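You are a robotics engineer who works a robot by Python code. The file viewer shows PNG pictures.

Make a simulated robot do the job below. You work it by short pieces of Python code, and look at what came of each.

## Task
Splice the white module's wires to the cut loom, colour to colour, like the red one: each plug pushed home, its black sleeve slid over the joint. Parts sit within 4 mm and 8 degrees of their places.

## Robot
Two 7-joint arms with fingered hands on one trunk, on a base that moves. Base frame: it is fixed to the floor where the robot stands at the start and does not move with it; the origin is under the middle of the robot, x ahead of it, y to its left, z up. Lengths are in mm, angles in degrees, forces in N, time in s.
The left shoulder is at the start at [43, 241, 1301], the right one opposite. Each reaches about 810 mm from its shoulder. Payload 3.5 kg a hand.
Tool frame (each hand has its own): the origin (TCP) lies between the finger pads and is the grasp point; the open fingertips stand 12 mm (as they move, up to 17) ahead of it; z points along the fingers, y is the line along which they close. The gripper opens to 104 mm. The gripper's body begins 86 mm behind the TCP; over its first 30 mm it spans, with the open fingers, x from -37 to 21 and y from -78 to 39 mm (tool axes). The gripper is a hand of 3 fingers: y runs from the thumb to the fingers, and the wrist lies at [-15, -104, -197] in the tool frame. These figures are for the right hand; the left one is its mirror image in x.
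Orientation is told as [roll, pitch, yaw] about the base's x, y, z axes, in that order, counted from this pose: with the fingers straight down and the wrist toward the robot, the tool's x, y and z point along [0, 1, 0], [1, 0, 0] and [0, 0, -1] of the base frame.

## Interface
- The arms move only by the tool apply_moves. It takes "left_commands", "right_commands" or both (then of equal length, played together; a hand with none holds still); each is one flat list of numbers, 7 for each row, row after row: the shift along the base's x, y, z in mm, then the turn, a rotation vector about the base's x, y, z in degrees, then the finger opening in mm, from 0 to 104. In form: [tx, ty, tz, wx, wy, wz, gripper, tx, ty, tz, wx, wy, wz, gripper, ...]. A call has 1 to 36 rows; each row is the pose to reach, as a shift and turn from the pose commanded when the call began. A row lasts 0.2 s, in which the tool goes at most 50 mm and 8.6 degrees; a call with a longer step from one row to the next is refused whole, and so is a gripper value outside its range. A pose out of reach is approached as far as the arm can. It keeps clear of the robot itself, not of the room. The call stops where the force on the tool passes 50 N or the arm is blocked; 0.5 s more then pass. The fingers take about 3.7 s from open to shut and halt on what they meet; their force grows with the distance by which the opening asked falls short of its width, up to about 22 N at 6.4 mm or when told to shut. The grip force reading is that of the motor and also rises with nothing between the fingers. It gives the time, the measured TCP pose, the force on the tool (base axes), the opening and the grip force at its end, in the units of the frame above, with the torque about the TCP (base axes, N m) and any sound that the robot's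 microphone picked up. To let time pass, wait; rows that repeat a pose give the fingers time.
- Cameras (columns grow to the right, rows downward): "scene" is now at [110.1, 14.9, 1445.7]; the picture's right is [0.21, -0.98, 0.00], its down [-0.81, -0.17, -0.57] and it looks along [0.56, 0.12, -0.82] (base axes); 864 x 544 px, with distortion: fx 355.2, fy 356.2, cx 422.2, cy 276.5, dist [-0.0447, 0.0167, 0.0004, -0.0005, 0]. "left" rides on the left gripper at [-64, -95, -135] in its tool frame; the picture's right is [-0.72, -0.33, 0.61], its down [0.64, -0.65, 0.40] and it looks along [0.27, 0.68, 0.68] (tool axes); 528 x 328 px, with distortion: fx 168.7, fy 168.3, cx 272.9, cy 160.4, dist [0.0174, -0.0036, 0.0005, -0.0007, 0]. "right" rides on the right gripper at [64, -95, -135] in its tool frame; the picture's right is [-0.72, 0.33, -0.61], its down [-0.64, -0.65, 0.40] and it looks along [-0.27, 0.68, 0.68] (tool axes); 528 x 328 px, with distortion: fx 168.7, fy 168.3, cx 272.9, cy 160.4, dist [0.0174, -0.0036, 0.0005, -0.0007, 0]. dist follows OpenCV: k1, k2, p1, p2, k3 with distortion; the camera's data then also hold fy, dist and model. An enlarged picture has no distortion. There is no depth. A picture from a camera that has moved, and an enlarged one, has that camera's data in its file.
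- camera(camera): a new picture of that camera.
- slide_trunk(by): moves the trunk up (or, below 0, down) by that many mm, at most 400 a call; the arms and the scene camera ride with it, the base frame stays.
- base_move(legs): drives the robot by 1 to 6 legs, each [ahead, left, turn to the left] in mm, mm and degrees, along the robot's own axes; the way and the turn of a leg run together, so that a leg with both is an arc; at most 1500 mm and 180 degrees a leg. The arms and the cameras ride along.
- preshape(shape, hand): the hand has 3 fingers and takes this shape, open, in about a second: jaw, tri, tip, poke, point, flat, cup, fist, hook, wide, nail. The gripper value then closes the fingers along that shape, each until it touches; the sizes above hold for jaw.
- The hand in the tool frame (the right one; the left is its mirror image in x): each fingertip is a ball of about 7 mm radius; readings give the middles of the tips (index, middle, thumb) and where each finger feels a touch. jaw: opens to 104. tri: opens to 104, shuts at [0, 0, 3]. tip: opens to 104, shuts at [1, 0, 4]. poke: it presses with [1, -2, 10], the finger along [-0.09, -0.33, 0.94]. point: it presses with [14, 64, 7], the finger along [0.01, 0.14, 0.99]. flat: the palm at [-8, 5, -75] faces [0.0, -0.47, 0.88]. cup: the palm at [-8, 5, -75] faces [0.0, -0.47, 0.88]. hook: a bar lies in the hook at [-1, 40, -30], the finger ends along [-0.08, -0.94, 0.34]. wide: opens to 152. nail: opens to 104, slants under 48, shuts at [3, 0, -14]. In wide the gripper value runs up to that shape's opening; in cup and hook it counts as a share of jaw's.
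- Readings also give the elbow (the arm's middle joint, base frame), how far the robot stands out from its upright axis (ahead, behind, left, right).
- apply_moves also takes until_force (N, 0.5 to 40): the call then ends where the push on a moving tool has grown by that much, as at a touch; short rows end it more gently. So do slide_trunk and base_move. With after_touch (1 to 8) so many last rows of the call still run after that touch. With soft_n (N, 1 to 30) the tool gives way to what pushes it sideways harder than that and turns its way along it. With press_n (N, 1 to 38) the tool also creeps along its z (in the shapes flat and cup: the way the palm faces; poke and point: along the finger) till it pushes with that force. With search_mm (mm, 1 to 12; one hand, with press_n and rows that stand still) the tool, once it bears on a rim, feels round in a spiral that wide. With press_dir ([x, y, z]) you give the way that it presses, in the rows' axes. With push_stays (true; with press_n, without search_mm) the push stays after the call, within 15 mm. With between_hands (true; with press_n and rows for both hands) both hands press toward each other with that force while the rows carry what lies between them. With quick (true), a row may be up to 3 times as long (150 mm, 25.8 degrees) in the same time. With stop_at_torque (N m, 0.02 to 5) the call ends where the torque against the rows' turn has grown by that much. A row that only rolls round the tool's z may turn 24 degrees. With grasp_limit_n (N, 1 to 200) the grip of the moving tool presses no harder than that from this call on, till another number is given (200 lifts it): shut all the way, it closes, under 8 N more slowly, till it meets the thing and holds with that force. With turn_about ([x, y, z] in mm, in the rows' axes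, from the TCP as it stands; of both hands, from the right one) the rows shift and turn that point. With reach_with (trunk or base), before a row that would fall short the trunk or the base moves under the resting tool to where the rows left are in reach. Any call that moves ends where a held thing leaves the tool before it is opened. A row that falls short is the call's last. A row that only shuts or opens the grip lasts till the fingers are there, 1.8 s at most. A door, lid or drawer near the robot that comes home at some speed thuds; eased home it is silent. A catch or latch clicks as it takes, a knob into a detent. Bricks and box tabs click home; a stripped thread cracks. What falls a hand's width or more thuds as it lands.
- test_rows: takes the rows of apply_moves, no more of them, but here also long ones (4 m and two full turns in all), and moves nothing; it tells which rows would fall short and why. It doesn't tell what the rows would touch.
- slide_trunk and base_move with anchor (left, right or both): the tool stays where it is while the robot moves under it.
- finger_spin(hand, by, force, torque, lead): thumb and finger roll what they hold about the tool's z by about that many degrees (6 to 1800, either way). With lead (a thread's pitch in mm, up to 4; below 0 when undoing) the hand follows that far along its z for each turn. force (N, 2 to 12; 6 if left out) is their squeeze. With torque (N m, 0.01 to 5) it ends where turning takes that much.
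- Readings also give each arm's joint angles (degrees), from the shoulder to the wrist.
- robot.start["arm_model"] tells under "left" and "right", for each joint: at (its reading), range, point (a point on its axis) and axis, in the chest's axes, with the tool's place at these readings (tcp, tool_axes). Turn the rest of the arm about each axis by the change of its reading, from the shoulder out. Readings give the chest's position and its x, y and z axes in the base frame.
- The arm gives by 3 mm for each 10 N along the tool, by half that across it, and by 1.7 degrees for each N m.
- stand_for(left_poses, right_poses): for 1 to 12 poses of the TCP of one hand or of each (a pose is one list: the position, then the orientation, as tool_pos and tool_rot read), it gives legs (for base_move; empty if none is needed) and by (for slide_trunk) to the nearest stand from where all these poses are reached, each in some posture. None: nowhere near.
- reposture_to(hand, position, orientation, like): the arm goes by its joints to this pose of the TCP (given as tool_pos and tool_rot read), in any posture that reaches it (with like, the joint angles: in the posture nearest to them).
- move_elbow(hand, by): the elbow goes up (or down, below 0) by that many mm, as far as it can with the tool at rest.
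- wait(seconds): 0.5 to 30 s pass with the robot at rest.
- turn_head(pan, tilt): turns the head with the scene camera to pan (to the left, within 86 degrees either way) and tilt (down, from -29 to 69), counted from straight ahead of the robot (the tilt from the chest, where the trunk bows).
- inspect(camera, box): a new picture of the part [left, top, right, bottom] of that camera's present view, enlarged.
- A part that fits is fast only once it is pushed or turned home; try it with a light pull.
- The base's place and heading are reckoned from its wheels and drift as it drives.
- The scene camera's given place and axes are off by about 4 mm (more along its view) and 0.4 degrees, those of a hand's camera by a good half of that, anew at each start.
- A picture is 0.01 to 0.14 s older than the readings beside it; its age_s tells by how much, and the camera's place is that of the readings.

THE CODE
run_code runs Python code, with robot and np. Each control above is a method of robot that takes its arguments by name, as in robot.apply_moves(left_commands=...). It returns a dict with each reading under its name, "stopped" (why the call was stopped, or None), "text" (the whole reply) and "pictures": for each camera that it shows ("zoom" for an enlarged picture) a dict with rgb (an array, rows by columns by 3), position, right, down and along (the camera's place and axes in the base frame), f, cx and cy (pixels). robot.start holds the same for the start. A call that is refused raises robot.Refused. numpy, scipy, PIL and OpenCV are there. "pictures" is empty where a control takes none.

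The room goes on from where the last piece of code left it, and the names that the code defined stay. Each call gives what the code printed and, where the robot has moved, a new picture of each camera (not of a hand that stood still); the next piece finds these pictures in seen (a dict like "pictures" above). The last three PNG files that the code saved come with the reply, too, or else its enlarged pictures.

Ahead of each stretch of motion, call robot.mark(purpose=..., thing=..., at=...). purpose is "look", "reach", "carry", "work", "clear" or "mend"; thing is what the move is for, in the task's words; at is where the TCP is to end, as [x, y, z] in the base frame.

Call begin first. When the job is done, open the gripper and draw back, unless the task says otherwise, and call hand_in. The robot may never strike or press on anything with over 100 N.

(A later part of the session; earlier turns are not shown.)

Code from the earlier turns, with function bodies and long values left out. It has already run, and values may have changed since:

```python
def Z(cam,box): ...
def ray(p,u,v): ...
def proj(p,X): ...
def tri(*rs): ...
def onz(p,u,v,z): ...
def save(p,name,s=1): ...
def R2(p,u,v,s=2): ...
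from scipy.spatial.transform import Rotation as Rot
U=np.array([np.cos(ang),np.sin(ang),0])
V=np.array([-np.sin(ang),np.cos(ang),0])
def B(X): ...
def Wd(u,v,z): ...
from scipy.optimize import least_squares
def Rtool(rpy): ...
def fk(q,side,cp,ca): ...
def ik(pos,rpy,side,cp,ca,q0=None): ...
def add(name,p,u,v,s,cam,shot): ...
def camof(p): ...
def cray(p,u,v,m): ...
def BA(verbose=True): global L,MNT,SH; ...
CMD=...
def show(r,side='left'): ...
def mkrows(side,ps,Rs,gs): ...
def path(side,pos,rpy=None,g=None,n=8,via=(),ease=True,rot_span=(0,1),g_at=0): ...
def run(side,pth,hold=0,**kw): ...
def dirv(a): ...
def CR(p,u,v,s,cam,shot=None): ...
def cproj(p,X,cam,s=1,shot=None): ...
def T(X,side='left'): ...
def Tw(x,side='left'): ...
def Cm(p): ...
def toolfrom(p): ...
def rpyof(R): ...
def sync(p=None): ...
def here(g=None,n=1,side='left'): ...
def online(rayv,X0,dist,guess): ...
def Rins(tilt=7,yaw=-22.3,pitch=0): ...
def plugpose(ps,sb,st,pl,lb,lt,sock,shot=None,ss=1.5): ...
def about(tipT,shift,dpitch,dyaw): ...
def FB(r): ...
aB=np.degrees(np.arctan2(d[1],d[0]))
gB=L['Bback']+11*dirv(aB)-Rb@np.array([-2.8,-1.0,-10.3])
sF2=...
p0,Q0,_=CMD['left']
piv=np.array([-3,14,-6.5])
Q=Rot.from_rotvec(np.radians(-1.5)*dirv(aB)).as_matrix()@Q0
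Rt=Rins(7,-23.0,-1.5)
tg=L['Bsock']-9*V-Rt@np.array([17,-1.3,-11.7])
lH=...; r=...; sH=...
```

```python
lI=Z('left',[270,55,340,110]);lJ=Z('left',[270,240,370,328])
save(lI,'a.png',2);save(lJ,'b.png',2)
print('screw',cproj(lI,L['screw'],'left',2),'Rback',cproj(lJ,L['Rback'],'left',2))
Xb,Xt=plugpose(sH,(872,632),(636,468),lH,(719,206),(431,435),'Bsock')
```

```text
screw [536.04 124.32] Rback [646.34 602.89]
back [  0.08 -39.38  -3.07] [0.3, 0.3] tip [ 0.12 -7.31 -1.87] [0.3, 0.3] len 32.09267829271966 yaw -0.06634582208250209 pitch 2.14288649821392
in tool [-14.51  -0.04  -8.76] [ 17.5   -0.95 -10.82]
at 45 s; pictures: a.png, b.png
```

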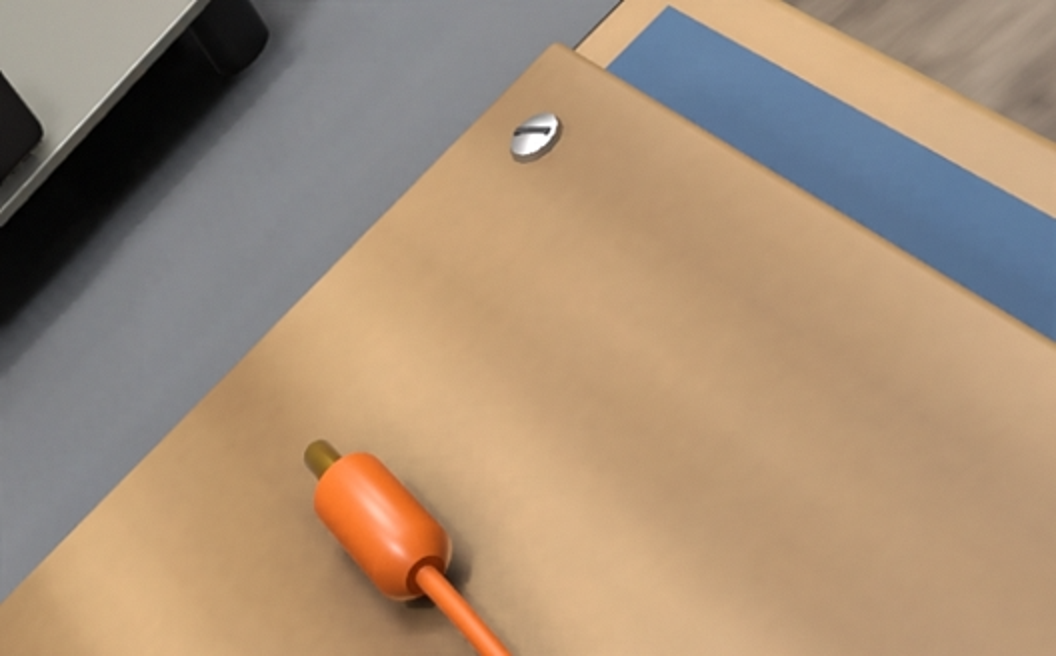

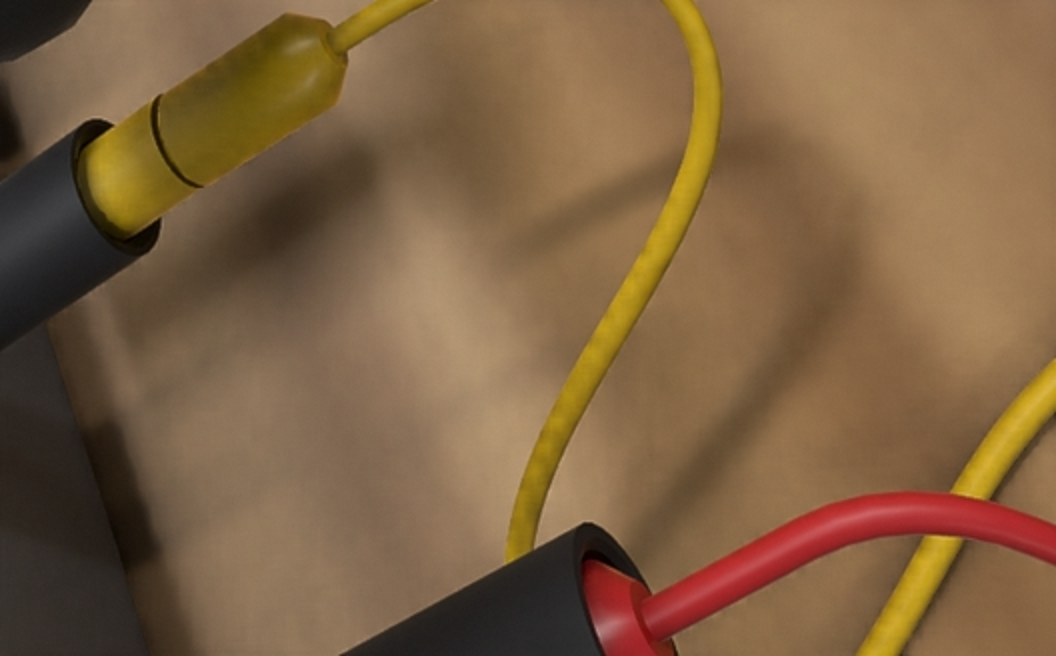

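```python
def fixshot(cam,shot,marks):
    def f(m):
        res=[]
        for n,p,u,v,s in marks:
            o,d=cray(p,(u+.5)/s-.5,(v+.5)/s-.5,MNT[cam]+m);res+=list(np.cross(L[n]-o,d)/.25)
        return np.r_[res,m/[.7,.7,.7,.08,.08,.08]]
    q=least_squares(f,np.zeros(6));SH[(cam,shot)]=q.x;print(q.x,np.abs(q.fun[:-6]).max()*.25)
fixshot('left',4,[('screw',lI,535,136,2),('Rback',lJ,651,620,2)])
Xb,Xt=plugpose(sH,(870,630),(634,466),lH,(719,206),(431,435),'Bsock',4)
print(T(Xb),T(Xt))
X,e=tri(CR(sF2,595,591,1.5,'scene',2),CR(lJ,338,40,2,'left',4));print('yellow back',B(X),e,B(L['Rback']),B(L['Ysock']))
```

```text
[-0.15 -0.98  0.09  0.08  0.02  0.03] 0.12001208692257759
back [ -0.49 -40.91  -0.27] [0.2, 0.2] tip [-0.7  -9.81  1.63] [0.3, 0.3] len 31.161996084975048 yaw 0.4012097105101808 pitch 3.4955894294241876
in tool [-16.13  -0.9  -11.42] [ 14.89  -2.12 -14.13]
[-14.89  -1.15 -10.55] [ 16.14  -2.18 -13.22]
yellow back [  0.9 -21.  839.5] [0.1, 0.1] [-48.3 -22.1 837.9] [  1.8   1.9 838.9]
at 45 s; pictures: none, as the robot has not moved
```

```python
tg,Q=about(np.array([16.5,-1.7,-12.3]),[0.3,12,-0.3],-1.7,-0.3)
robot.mark(purpose='work',thing='blue plug',at=[float(x) for x in tg+9*V])
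r=run('left',path('left',tg,Q,n=6),until_force=4);FB(r)
sH=Z('scene',[237,258,312,308]);lH=Z('left',[235,165,300,220]);save(sH,'a.png',1.5);save(lH,'b.png',2)
x,R=sync(lH)
```

```text
t 46.9 stop None pos [478.4, 161.0, 827.4] rot [-3.3, 7.0, -23.8] F [0.7, -3.0, -0.3] M [0.01, -0.01, 0.02] w 3.7 grip 12.1
  tips [[-4.8, 8.6, -13.6], [9.4, -2.6, -58.8], [-4.2, -11.0, -14.4]] q [4.2, 46.3, 0.6, 126.8, 51.3, -80.2, 4.8] elb [167.7, 320.8, 954.0] chest [136.4, -140.9, 1167.3]
   left_touch: [[-2.9, 3.2, -9.5], -, [-2.7, -6.3, -10.8]]
   left joints allow a turn about the tool's z of: [200.0, -60.0]
   F uvz [ 1.78 -2.52 -0.3 ]
tool [478.65 160.68 828.12] [ 52.1 -13.7 828.1] [ -3.49   7.01 -23.81] vs cmd [ 0.21 -0.62 -0.06]
at 47 s; pictures: scene, left, a.png, b.png
```

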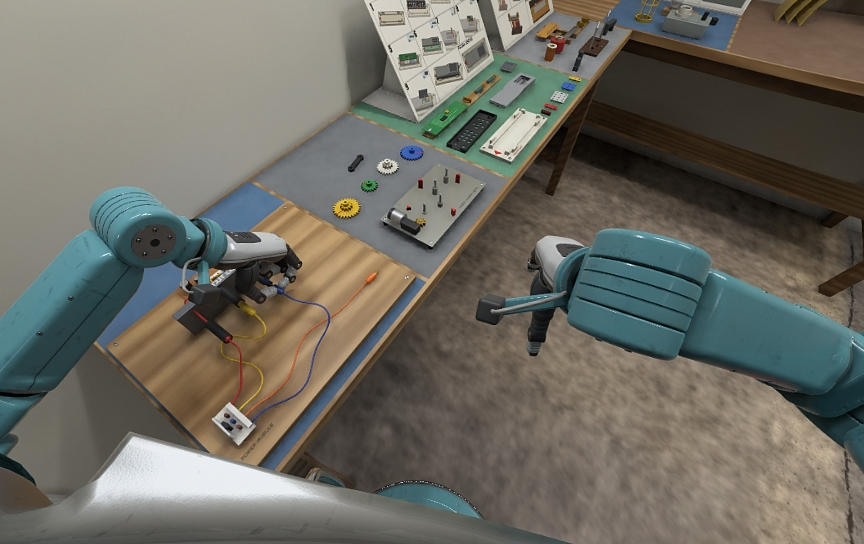

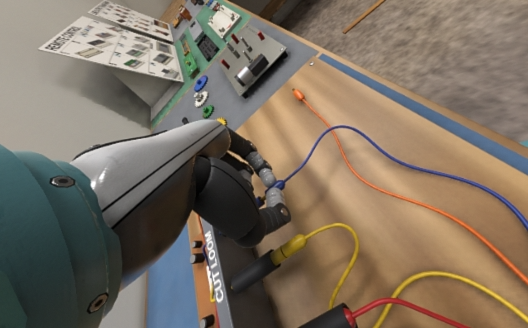

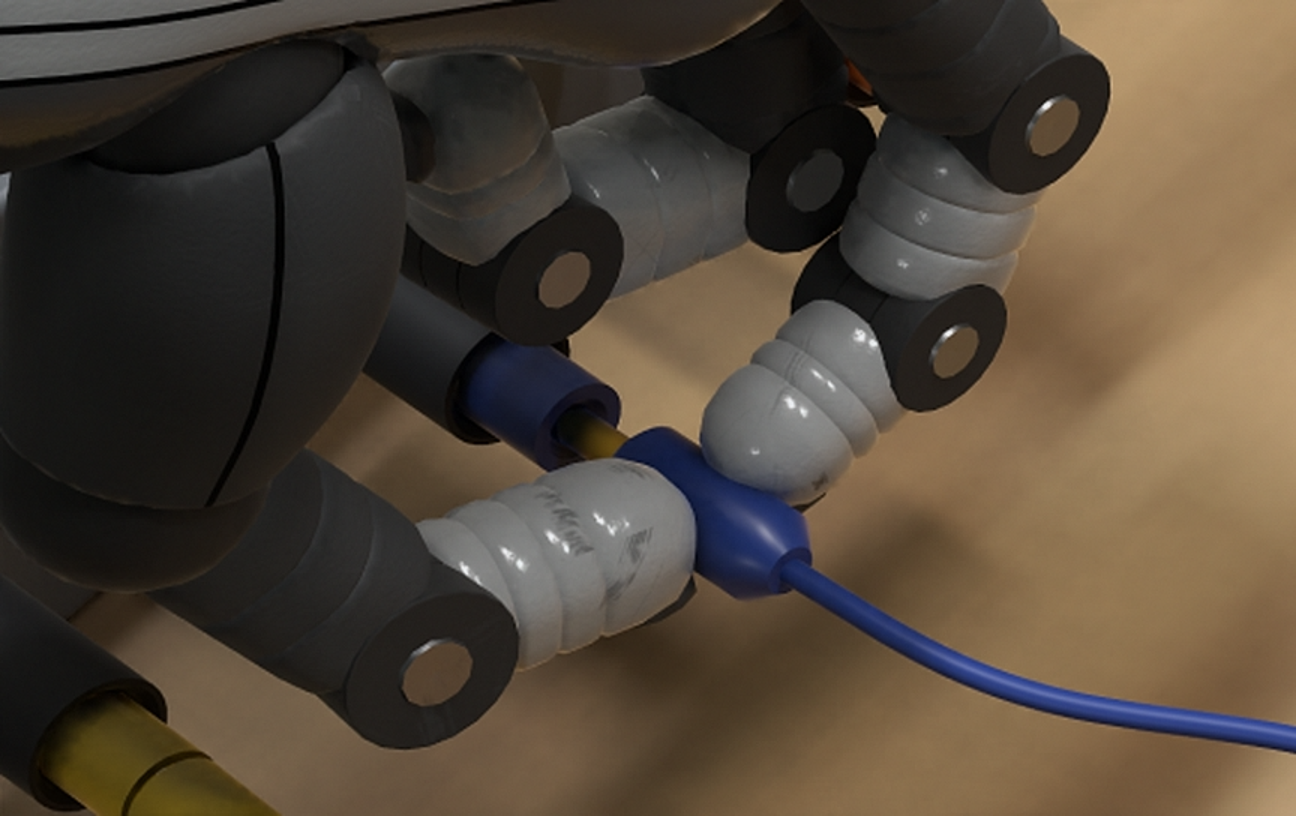

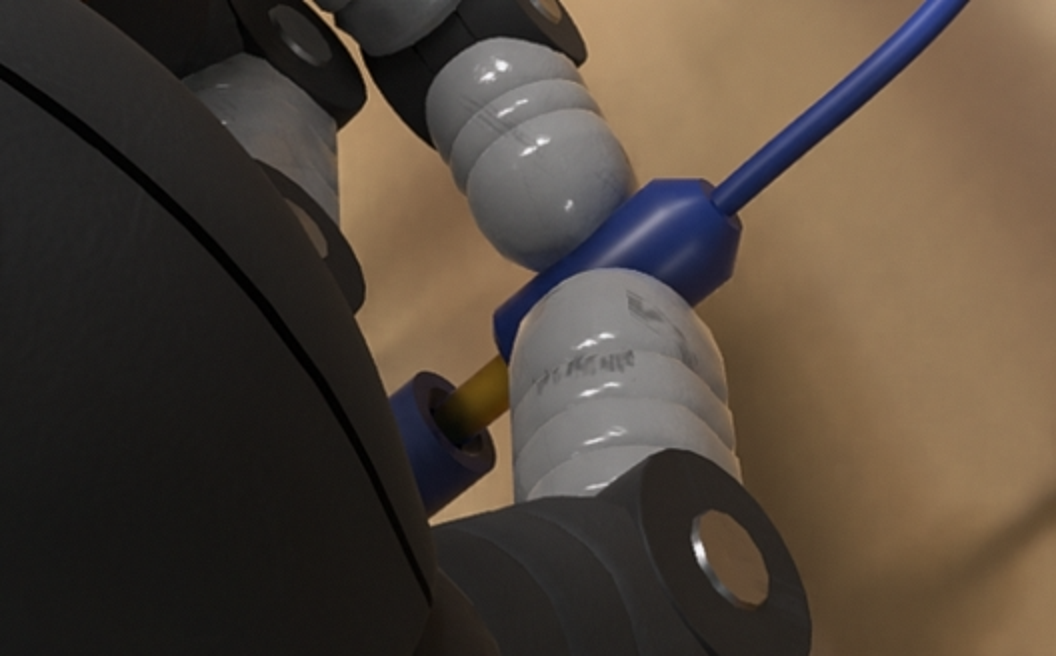

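```python
r=run('left',path('left',CMD['left'][0]+14.6*V+0.3*U,n=11),hold=2,until_force=16,grasp_limit_n=18);FB(r)
sH=Z('scene',[237,258,312,308]);lH=Z('left',[235,165,300,220]);save(sH,'a.png',1.5);save(lH,'b.png',2)
x,R=sync(lH)
```

```text
t 49.7 stop None pos [481.7, 170.2, 826.4] rot [-3.5, 7.1, -23.8] F [-2.9, -12.3, -2.0] M [0.1, -0.04, -0.04] w 3.2 grip 18.0
  tips [[-3.4, 7.3, -13.2], [9.4, -2.6, -58.8], [-5.9, -10.0, -14.9]] q [4.3, 47.2, 1.6, 124.8, 53.2, -79.4, 2.9] elb [168.2, 317.2, 953.2] chest [136.7, -142.1, 1168.4]
   left_mean force: [-3.37, -13.0, -2.24]
   left_touch: [[-1.3, 2.7, -10.4], -, [-4.0, -4.8, -10.5]]
   right_mean force: [-0.02, -0.12, 0.18]
   left joints allow a turn about the tool's z of: [200.0, -60.0]
   heard: snap
   F uvz [  1.77 -13.31  -2.24]
tool [481.86 170.09 828.  ] [ 51.6  -3.8 828. ] [ -3.74   7.14 -24.05] vs cmd [-2.36 -4.62 -0.18]
at 50 s; pictures: scene, left, a.png, b.png
```

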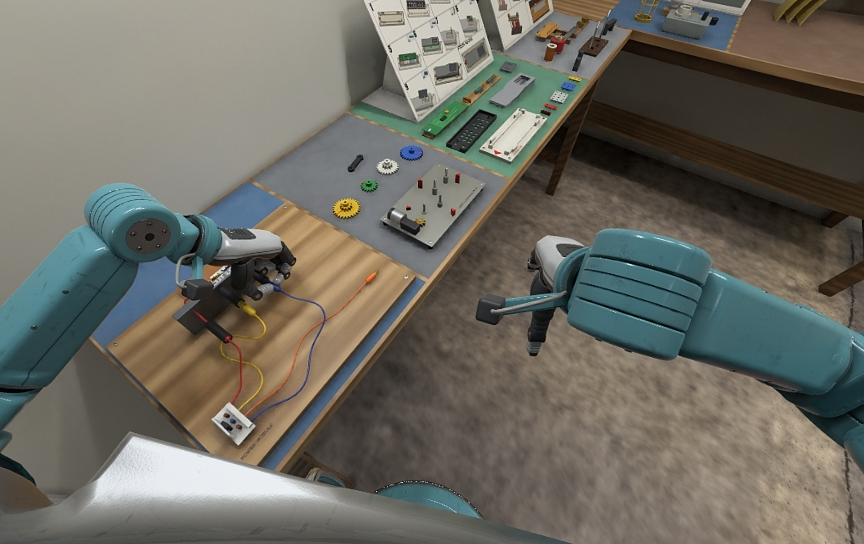

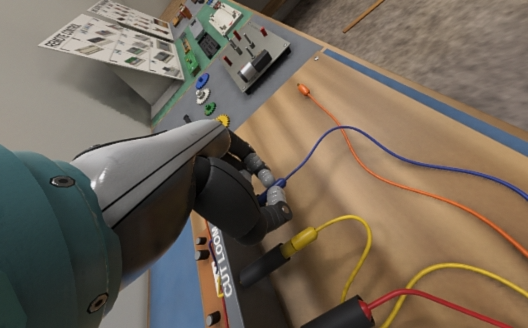

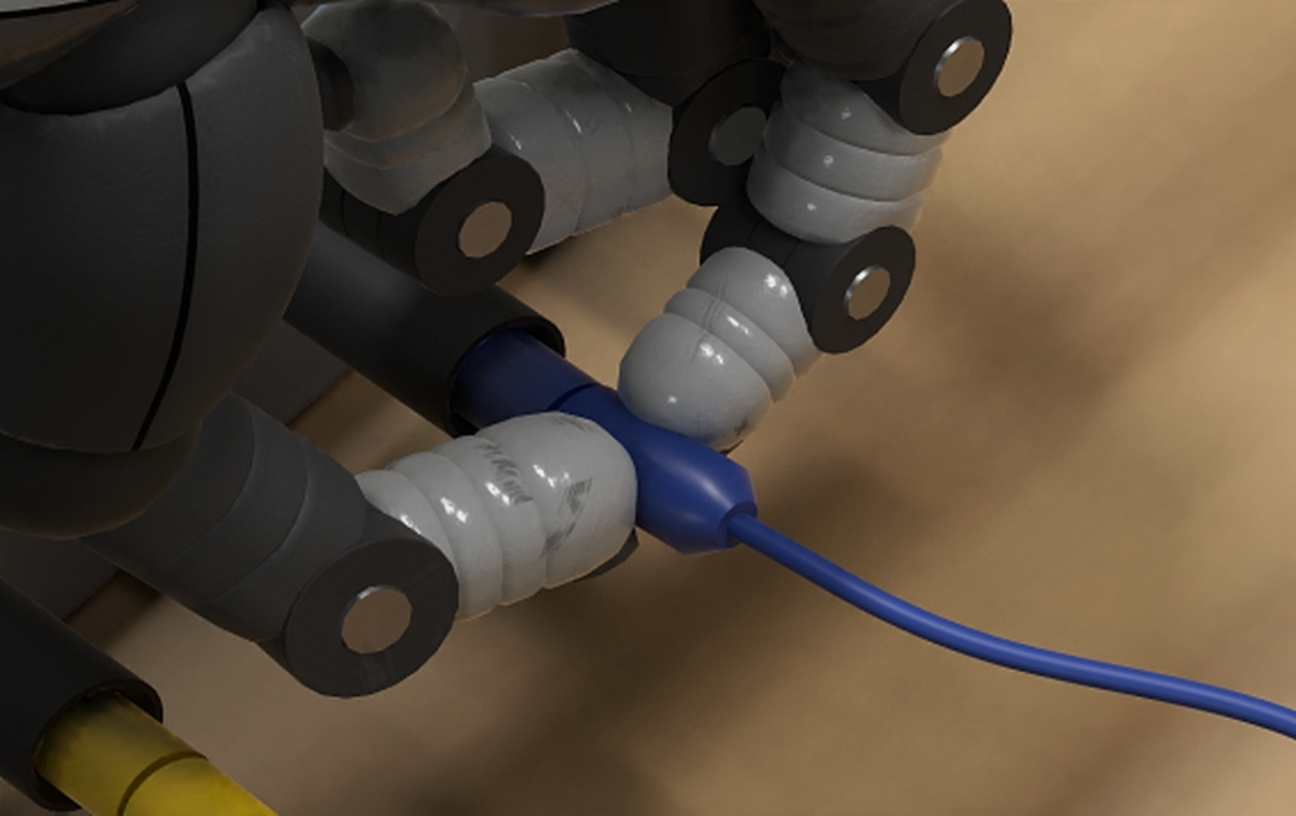

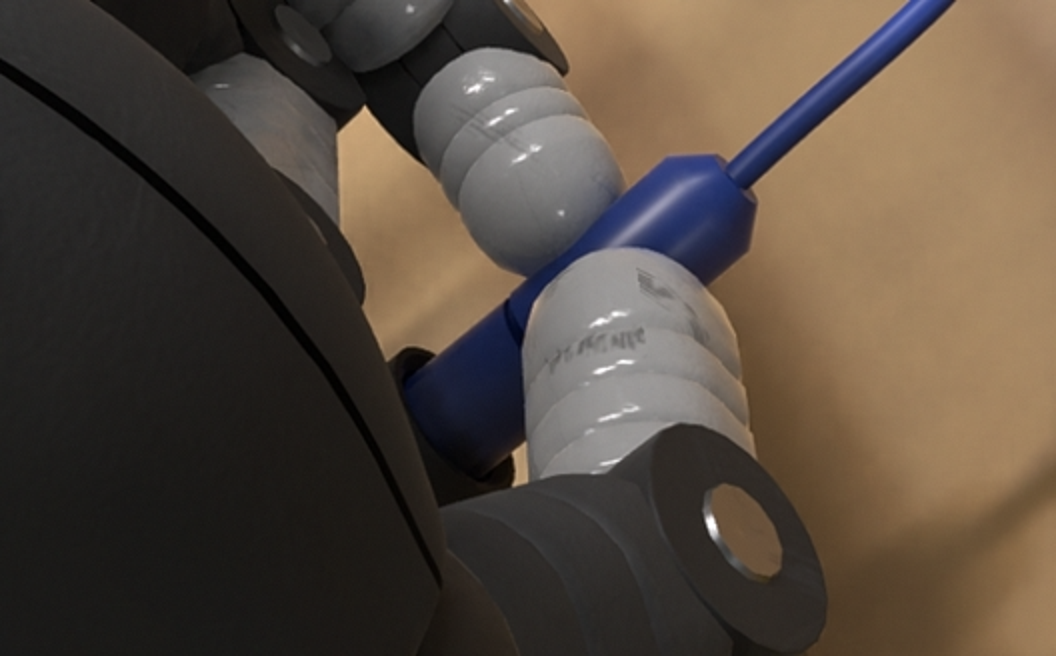

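```python
r=run('left',path('left',CMD['left'][0]-9.6*V-[0,0,.4],n=6),hold=2);FB(r)
sH=Z('scene',[237,258,312,308]);save(sH,'a.png',1.5)
sK=Z('scene',[350,260,420,305]);save(sK,'b.png',1)
rK=Z('right',[70,50,160,112]);save(rK,'c.png',2)
for n in ('screw','Oback','Otip'): print(n,cproj(sK,L[n],'scene',1,2),cproj(rK,L[n],'right',2,1))
x,R=sync()
```

```text
t 51.4 stop None pos [482.7, 168.0, 827.0] rot [-3.2, 7.0, -23.6] F [0.1, 4.2, -0.8] M [-0.03, 0.01, 0.03] w 3.0 grip 17.6
  tips [[-3.4, 7.3, -13.2], [9.4, -2.6, -58.8], [-3.4, -10.9, -14.5]] q [4.3, 46.8, 1.2, 125.7, 52.0, -79.7, 4.0] elb [169.9, 317.4, 959.1] chest [138.0, -139.0, 1166.9]
   left_mean force: [0.37, 4.03, -0.46]
   left_touch: [[-1.0, 2.7, -9.5], -, [-1.7, -6.6, -10.9]]
   right_mean force: [-0.4, 0.04, 0.03]
   left joints allow a turn about the tool's z of: [200.0, -60.0]
   F uvz [-1.17  3.87 -0.46]
screw [697.01 206.54] [878.09 530.01]
Oback [211.07 268.45] [242.21 223.28]
Otip [356.91 123.78] [555.95 238.89]
tool [483.23 168.66 827.85] [ 53.4  -4.6 827.9] [ -3.44   6.95 -23.72] vs cmd [2.62 2.84 0.07]
at 51 s; pictures: scene, a.png, b.png, c.png
```

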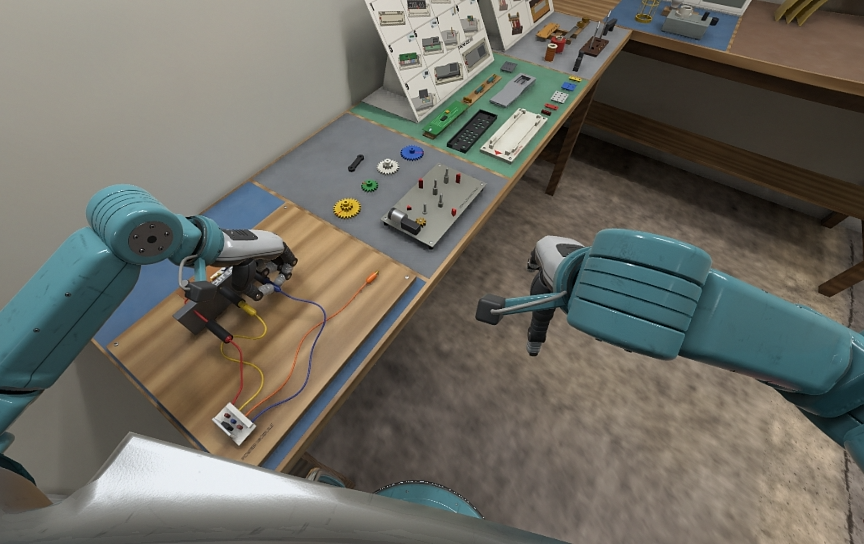

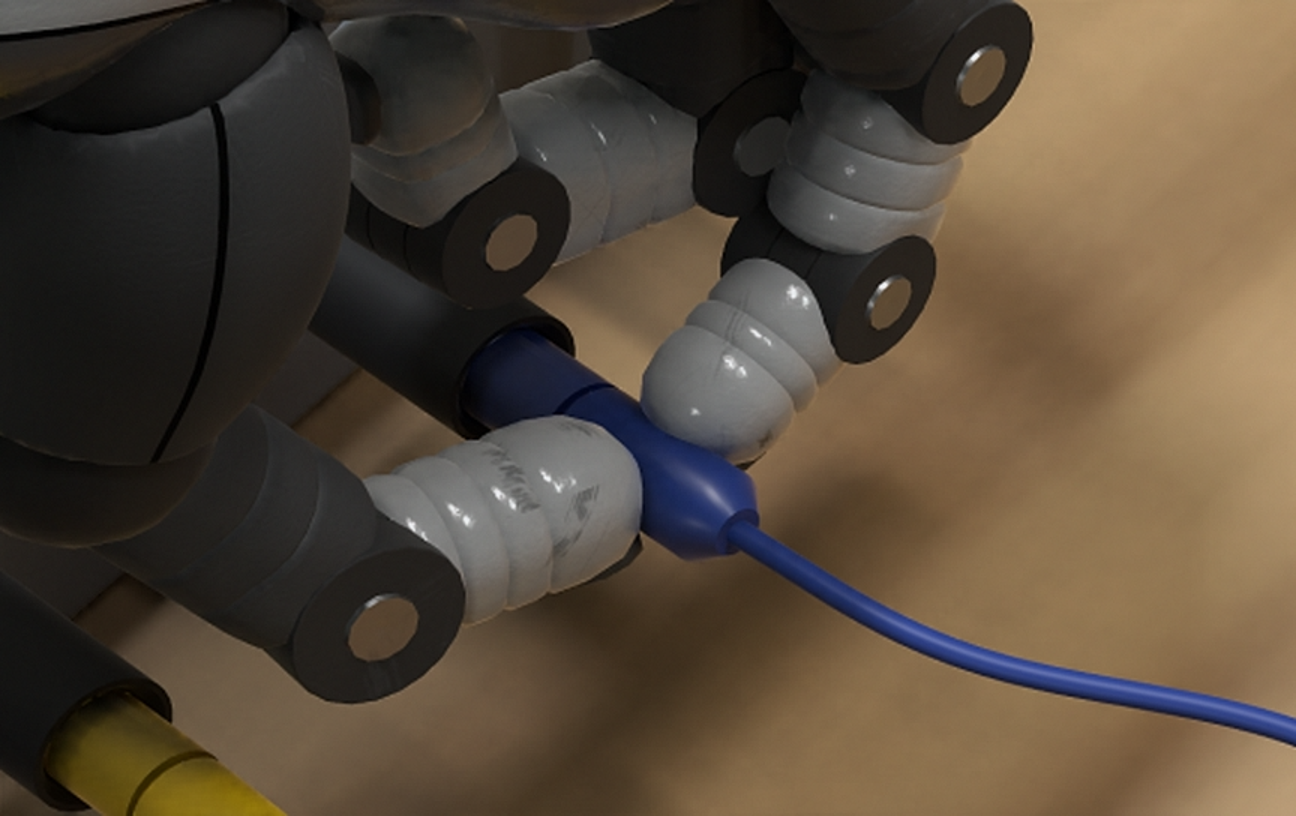

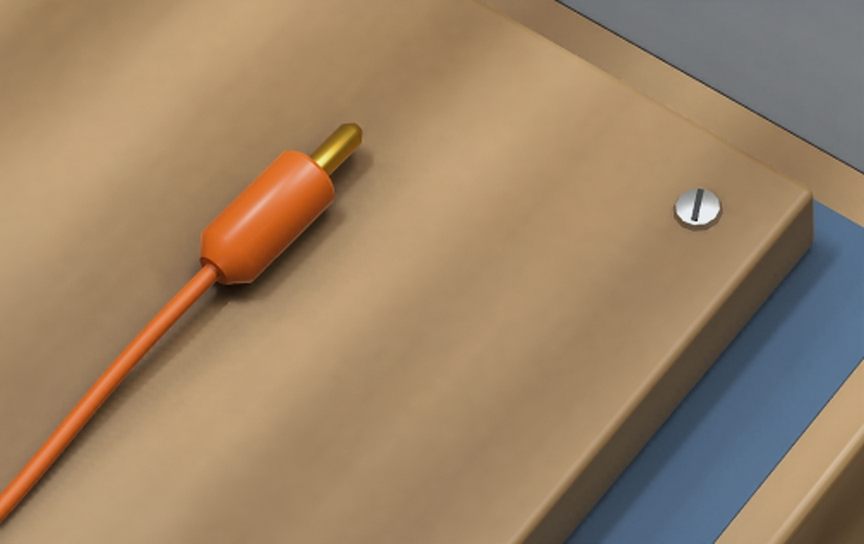

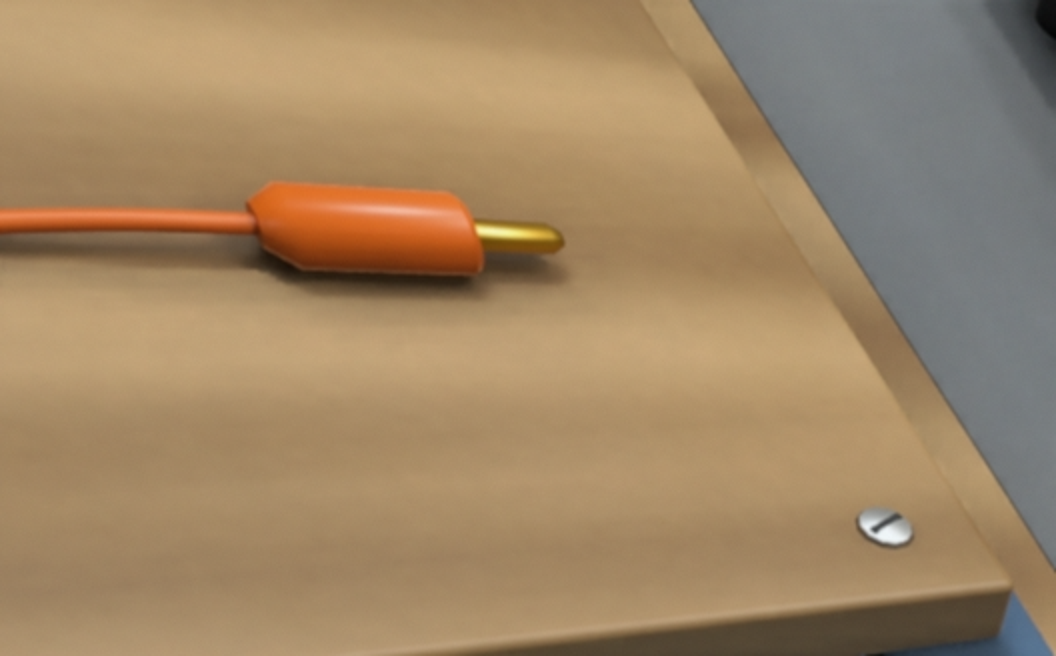

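```python
CMD['left'][0]=CMD['left'][0]+[0.4,0.5,-0.3]
robot.mark(purpose='clear',thing='blue plug',at=[float(a) for a in CMD['left'][0]+[0,0,25]])
r=run('left',here(16,1))
d=L['Otip']-L['Oback'];aO=np.degrees(np.arctan2(d[1],d[0]));print(aO)
Ro=Rtool([0,0,aO-90])
gO=L['Oback']+11*dirv(aO)-Ro@np.array([-2.8,-0.6,-12.3]);print(gO)
p0=CMD['left'][0]
pth=path('left',gO+[0,0,1.5],Ro,n=22,via=[p0+[0,0,50],p0+[0,0,50]-40*V,gO+[0,0,90],gO+[0,0,60],gO+[0,0,30]],rot_span=(.1,.82))
print([ (np.linalg.norm((p-gO)[:2]).round(1),(p-gO)[2].round(1)) for p in pth[0][-7:]])
t=robot.test_rows(left_commands=mkrows('left',*pth));print(t['text'])
if 'every row' in t['text'] and r['left_width']>13:
    robot.mark(purpose='reach',thing='orange plug',at=[float(a) for a in gO])
    r=run('left',pth)
    sH=Z('scene',[335,245,410,300]);lH=Z('left',[240,160,305,215]);save(sH,'a.png');save(lH,'b.png',2)
    x,R=sync(lH)
    sF3=Z('scene',[215,250,305,325]);save(sF3,'c.png',1.5)
```

```text
t 53.1 stop None pos [482.7, 167.9, 826.9] rot [-3.3, 7.0, -23.6] F [0.1, -0.1, 0.0] M [-0.01, 0.0, 0.0] w 16.4 grip 0.0
  tips [[-2.8, 15.9, -12.6], [9.4, -4.4, -48.6], [-2.8, -15.6, -15.0]] q [4.2, 46.9, 1.2, 125.6, 52.2, -79.6, 3.8] elb [169.9, 317.4, 959.1] chest [138.0, -139.5, 1166.9]
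   left_mean force: [-0.14, 0.52, 0.26]
   right_mean force: [0.07, -0.31, -0.19]
   left joints allow a turn about the tool's z of: [200.0, -60.0]
-24.915451518649363
[555.84  30.96 787.85]
[(np.float64(1.6), np.float64(32.9)), (np.float64(0.5), np.float64(24.2)), (np.float64(0.1), np.float64(16.5)), (np.float64(0.0), np.float64(10.2)), (np.float64(0.0), np.float64(5.5)), (np.float64(0.0), np.float64(2.5)), (np.float64(0.0), np.float64(1.5))]
every row is in reach
left fingertips at the last pose, as now bent (base frame): [[546.0, 17.0, 802.0], [565.0, 30.0, 838.0], [559.0, 46.0, 804.0]]
t 57.9 stop None pos [555.5, 31.8, 789.2] rot [-0.2, 0.0, -114.6] F [0.0, -0.5, -0.4] M [0.0, -0.03, 0.01] w 16.6 grip 0.0
  tips [[-2.8, 15.9, -12.6], [9.2, -4.2, -48.1], [-1.3, -16.0, -14.9]] q [49.3, 26.6, -37.1, 76.8, 79.2, -96.4, -84.4] elb [350.2, 219.5, 969.9] chest [138.0, -139.4, 1166.9]
   left joints allow a turn about the tool's z of: [110.0, -180.0]
tool [556.09  30.16 789.08] [ 173.  -105.5  789.1] [  -0.34   -0.04 -114.95] vs cmd [ 0.25 -0.8  -0.27]
at 58 s; pictures: scene, left, a.png, b.png, c.png
```

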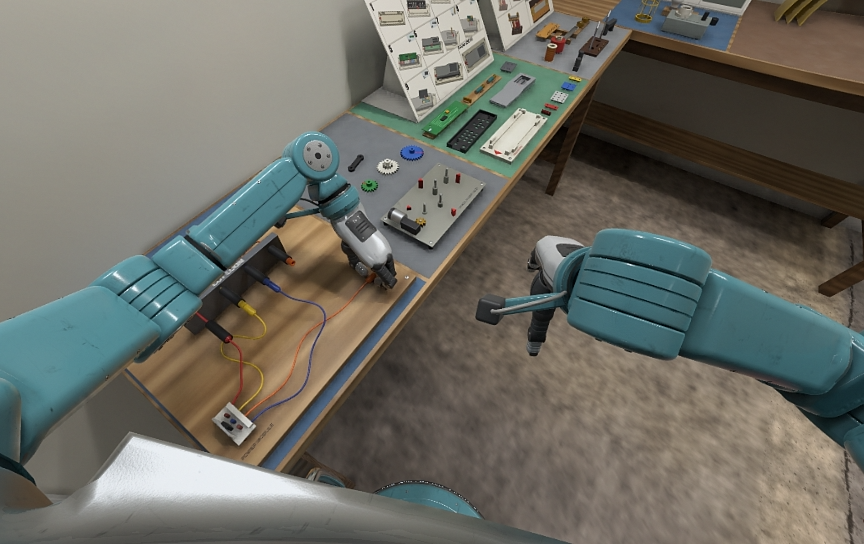

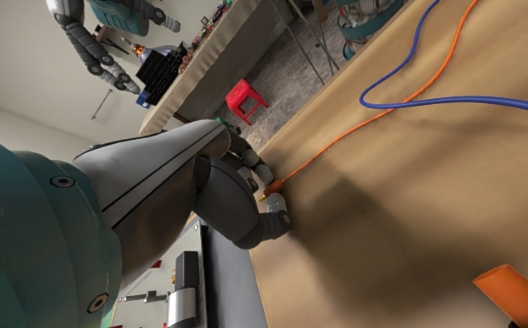

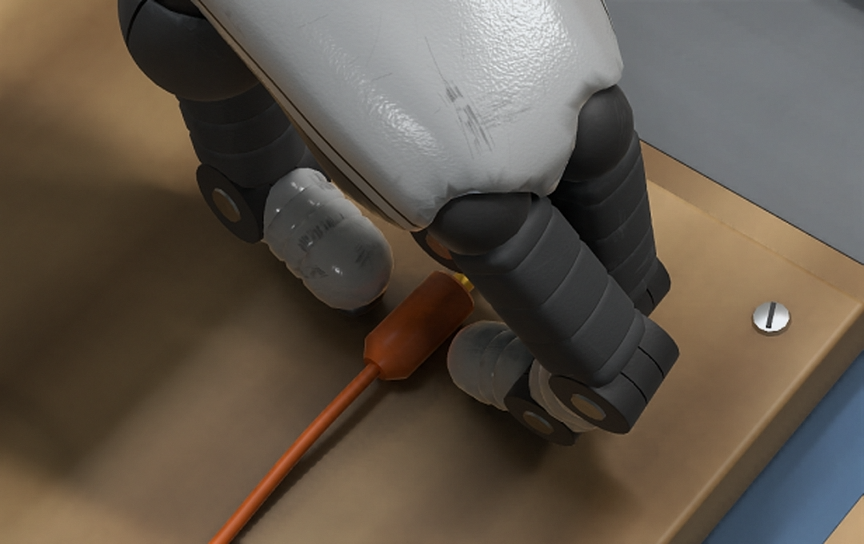

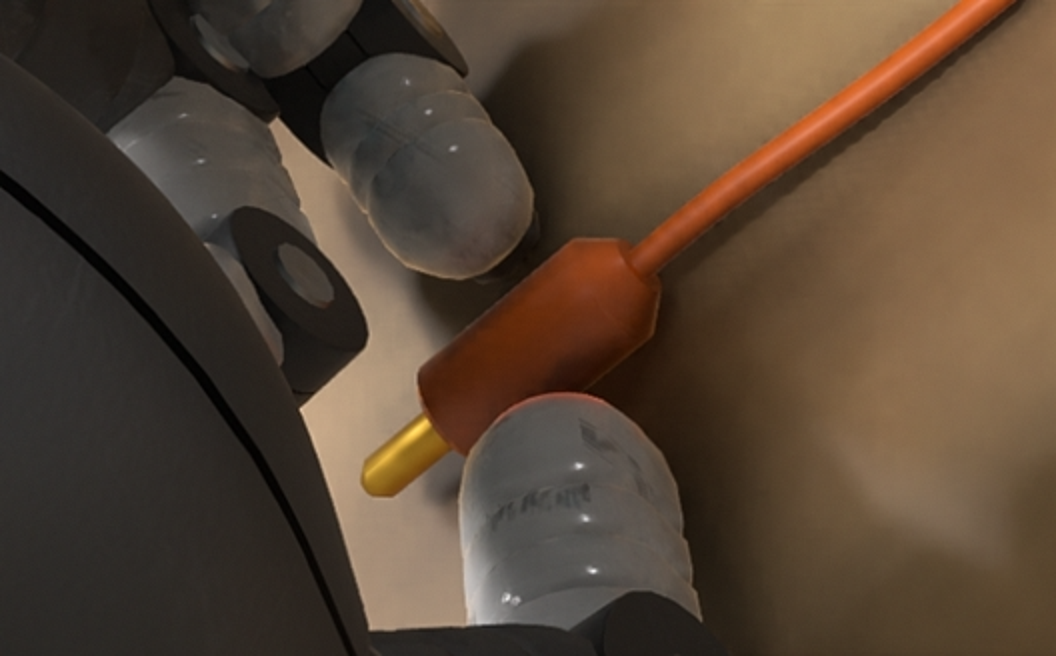

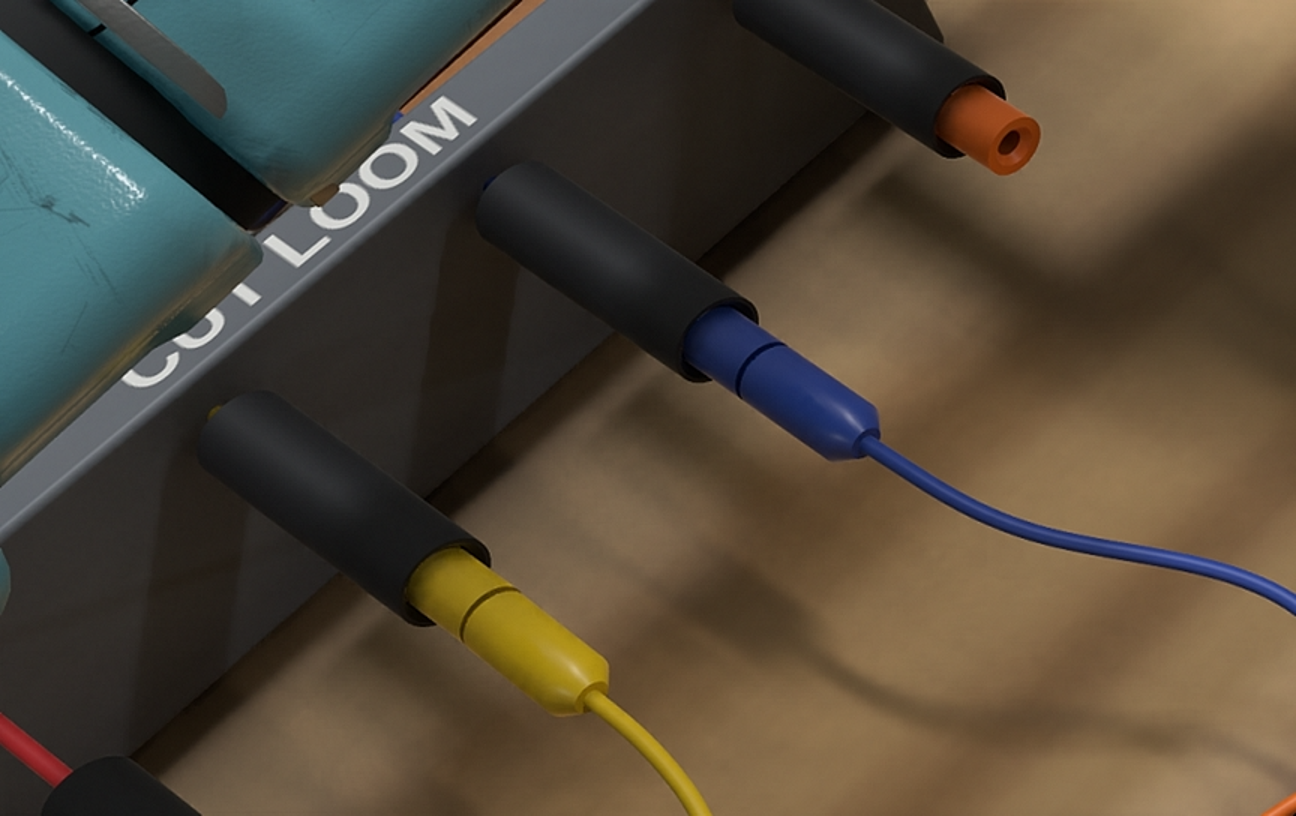

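```python
r=run('left',here(None,5),press_n=3);FB(r)
if r['left_contact_force'][2]>1.0:
    r=run('left',here(0,2),press_n=3,grasp_limit_n=5)
    x,R=sync()
    if 4<r['left_width']<9:
        CMD['left'][0][2]=x[2]-1.5
        Rt=Rins(7,-23.0,-2.5)
        tg=L['Osock']-9*V-Rt@np.array([16.5,-1.7,-12.3]);print(tg,B(tg))
        robot.mark(purpose='carry',thing='orange plug',at=[float(a) for a in tg])
        r=run('left',path('left',CMD['left'][0]+[0,0,26],n=5))
        if r['left_width']>3.5 and r['left_finger_force']>3 and not r['stopped']:
            pth=path('left',tg,Rt,n=18,via=[Wd(155,-100,835),Wd(108,-70,835)],rot_span=(0,.95))
            t=robot.test_rows(left_commands=mkrows('left',*pth));print(t['text'])
            if 'every row' in t['text']:
                r=run('left',pth,grasp_limit_n=12)
sH=Z('scene',[260,238,335,288]);lH=Z('left',[235,165,300,220]);save(sH,'a.png',1.5);save(lH,'b.png',2)
x,R=sync(lH);print(cproj(sH,L['Osock'],'scene',1.5,2))
```

```text
t 59.1 stop None pos [555.1, 30.7, 786.1] rot [-0.2, -0.1, -114.6] F [-0.9, -1.0, 3.6] M [-0.03, 0.05, 0.02] w 16.8 grip 0.0
  tips [[-2.8, 14.7, -14.0], [9.2, -4.2, -48.1], [-1.3, -16.0, -14.9]] q [49.2, 26.5, -37.1, 76.5, 79.2, -96.2, -84.8] elb [350.2, 219.5, 969.9] chest [138.2, -139.4, 1167.8]
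   left_mean force: [-0.06, -0.52, 1.78]
   left_touch: [[-6.0, 14.0, -7.5], -, [-1.9, -16.0, -6.3]]
   right_mean force: [-0.14, -0.06, -0.06]
   left joints allow a turn about the tool's z of: [110.0, -180.0]
   F uvz [ 0.14 -0.5   1.78]
t 60.7 stop None pos [555.2, 30.5, 785.9] rot [-0.2, 0.0, -114.6] F [1.0, -0.4, 2.4] M [0.01, 0.05, 0.01] w 6.8 grip 5.2
  tips [[-4.0, 9.2, -13.7], [9.6, -2.4, -54.8], [-3.5, -12.6, -15.5]] q [49.2, 26.5, -37.1, 76.5, 79.1, -96.2, -84.7] elb [352.1, 218.1, 965.3] chest [138.3, -139.4, 1167.7]
   left_mean force: [0.19, -0.64, 1.79]
   left_touch: [[-5.0, 7.1, -11.8], -, [-3.3, -6.6, -14.5]]
   right_mean force: [0.27, -0.31, -0.64]
   left joints allow a turn about the tool's z of: [110.0, -180.0]
tool [555.66  31.31 786.31] [ 172.2 -104.6  786.3] [  -0.49   -0.1  -114.87] vs cmd [-0.18  0.34 -3.04]
[520.6  131.69 827.74] [101.9 -24.8 827.7]
t 62.0 stop None pos [554.8, 30.8, 813.2] rot [-0.2, 0.1, -114.7] F [0.1, 0.7, -0.6] M [0.01, 0.0, 0.0] w 6.3 grip 5.3
  tips [[-4.0, 9.2, -13.7], [9.3, -3.4, -55.8], [-3.5, -12.6, -15.5]] q [50.5, 27.3, -36.1, 79.8, 80.6, -98.6, -81.4] elb [358.5, 223.0, 972.7] chest [138.4, -139.2, 1167.7]
   left_touch: [[-3.6, 4.2, -13.8], -, [-2.7, -6.5, -13.9]]
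   left joints allow a turn about the tool's z of: [110.0, -180.0]
every row is in reach
left fingertips at the last pose, as now bent (base frame): [[529.0, 124.0, 842.0], [527.0, 141.0, 885.0], [510.0, 133.0, 846.0]]
t 66.0 stop None pos [520.0, 131.7, 829.6] rot [-2.6, 6.8, -23.5] F [-1.4, 0.4, 0.4] M [0.01, 0.0, 0.0] w 5.0 grip 11.7
  tips [[-4.8, 8.9, -13.4], [9.8, -1.8, -57.9], [-3.2, -12.0, -15.6]] q [18.1, 44.6, -12.5, 121.0, 47.6, -81.1, 9.2] elb [219.6, 308.7, 952.9] chest [138.4, -139.3, 1167.7]
   left_touch: [[-3.7, 3.1, -12.6], -, [-4.0, -6.1, -14.4]]
   left joints allow a turn about the tool's z of: [190.0, -60.0]
tool [520.02 133.35 829.82] [100.8 -23.5 829.8] [ -2.77   6.88 -23.71] vs cmd [-0.58  1.66  2.08]
[573.94 412.03]
at 66 s; pictures: scene, left, a.png, b.png
```

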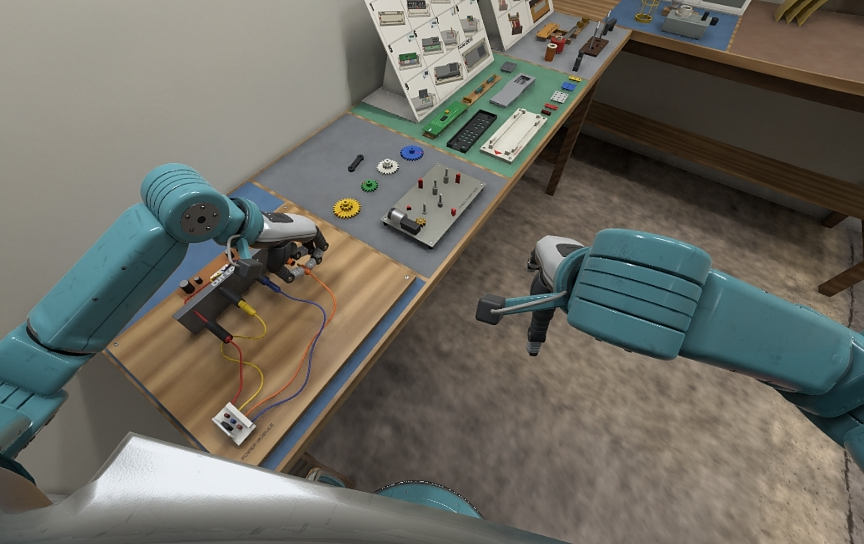

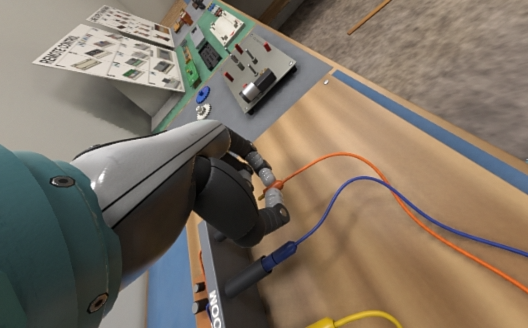

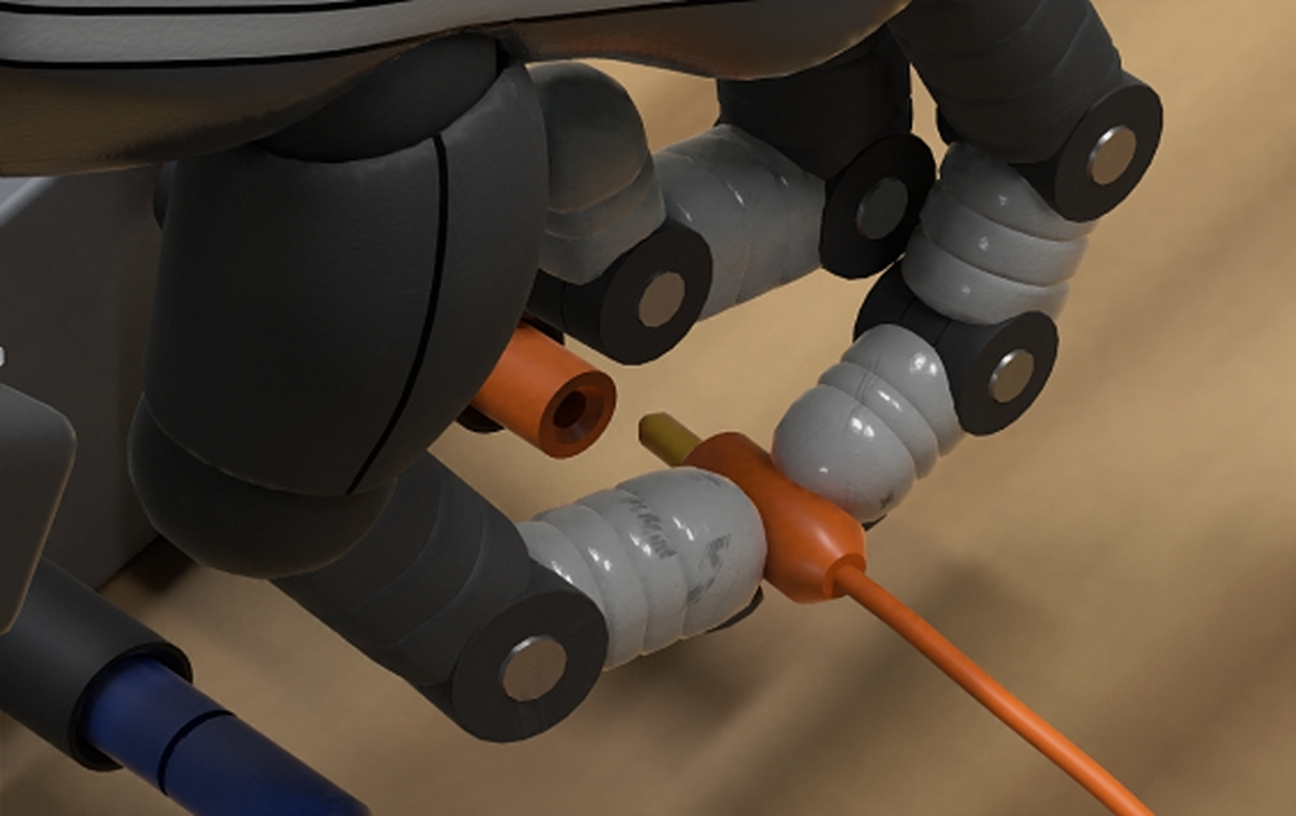

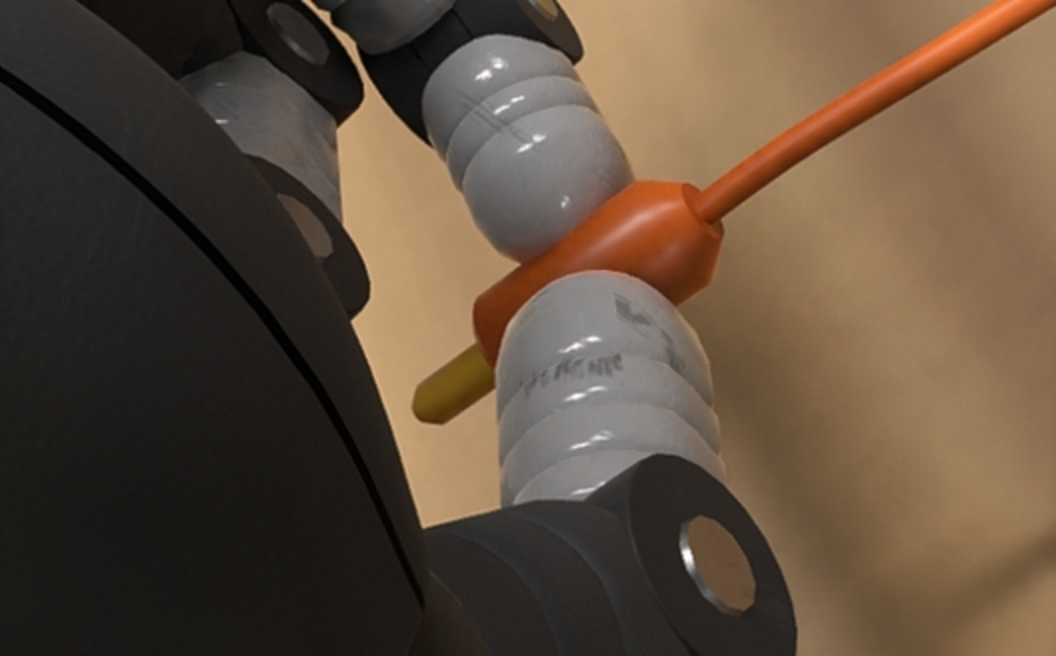

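```python
lI=Z('left',[295,55,365,110]);lJ=Z('left',[215,230,345,328])
save(lI,'a.png',2);save(lJ,'b.png',2)
L['Yb2']=X
print('screw',cproj(lI,L['screw'],'left',2),'Yb2',cproj(lJ,L['Yb2'],'left',2),'Bsock',cproj(lJ,L['Bsock'],'left',2))
Xb,Xt=plugpose(sH,(844,577),(642,420),lH,(704,206),(419,411),'Osock')
```

```text
screw [476.96 308.04] Yb2 [905.24 610.52] Bsock [494.62 173.15]
back [  0.03 -37.98   0.51] [0.4, 0.4] tip [ 3.55 -5.47 -1.79] [0.4, 0.4] len 32.78688762295074 yaw -6.188890829436877 pitch -4.022602472249296
in tool [-13.69   0.41  -9.55] [18.97  3.28 -9.16]
at 66 s; pictures: a.png, b.png
```

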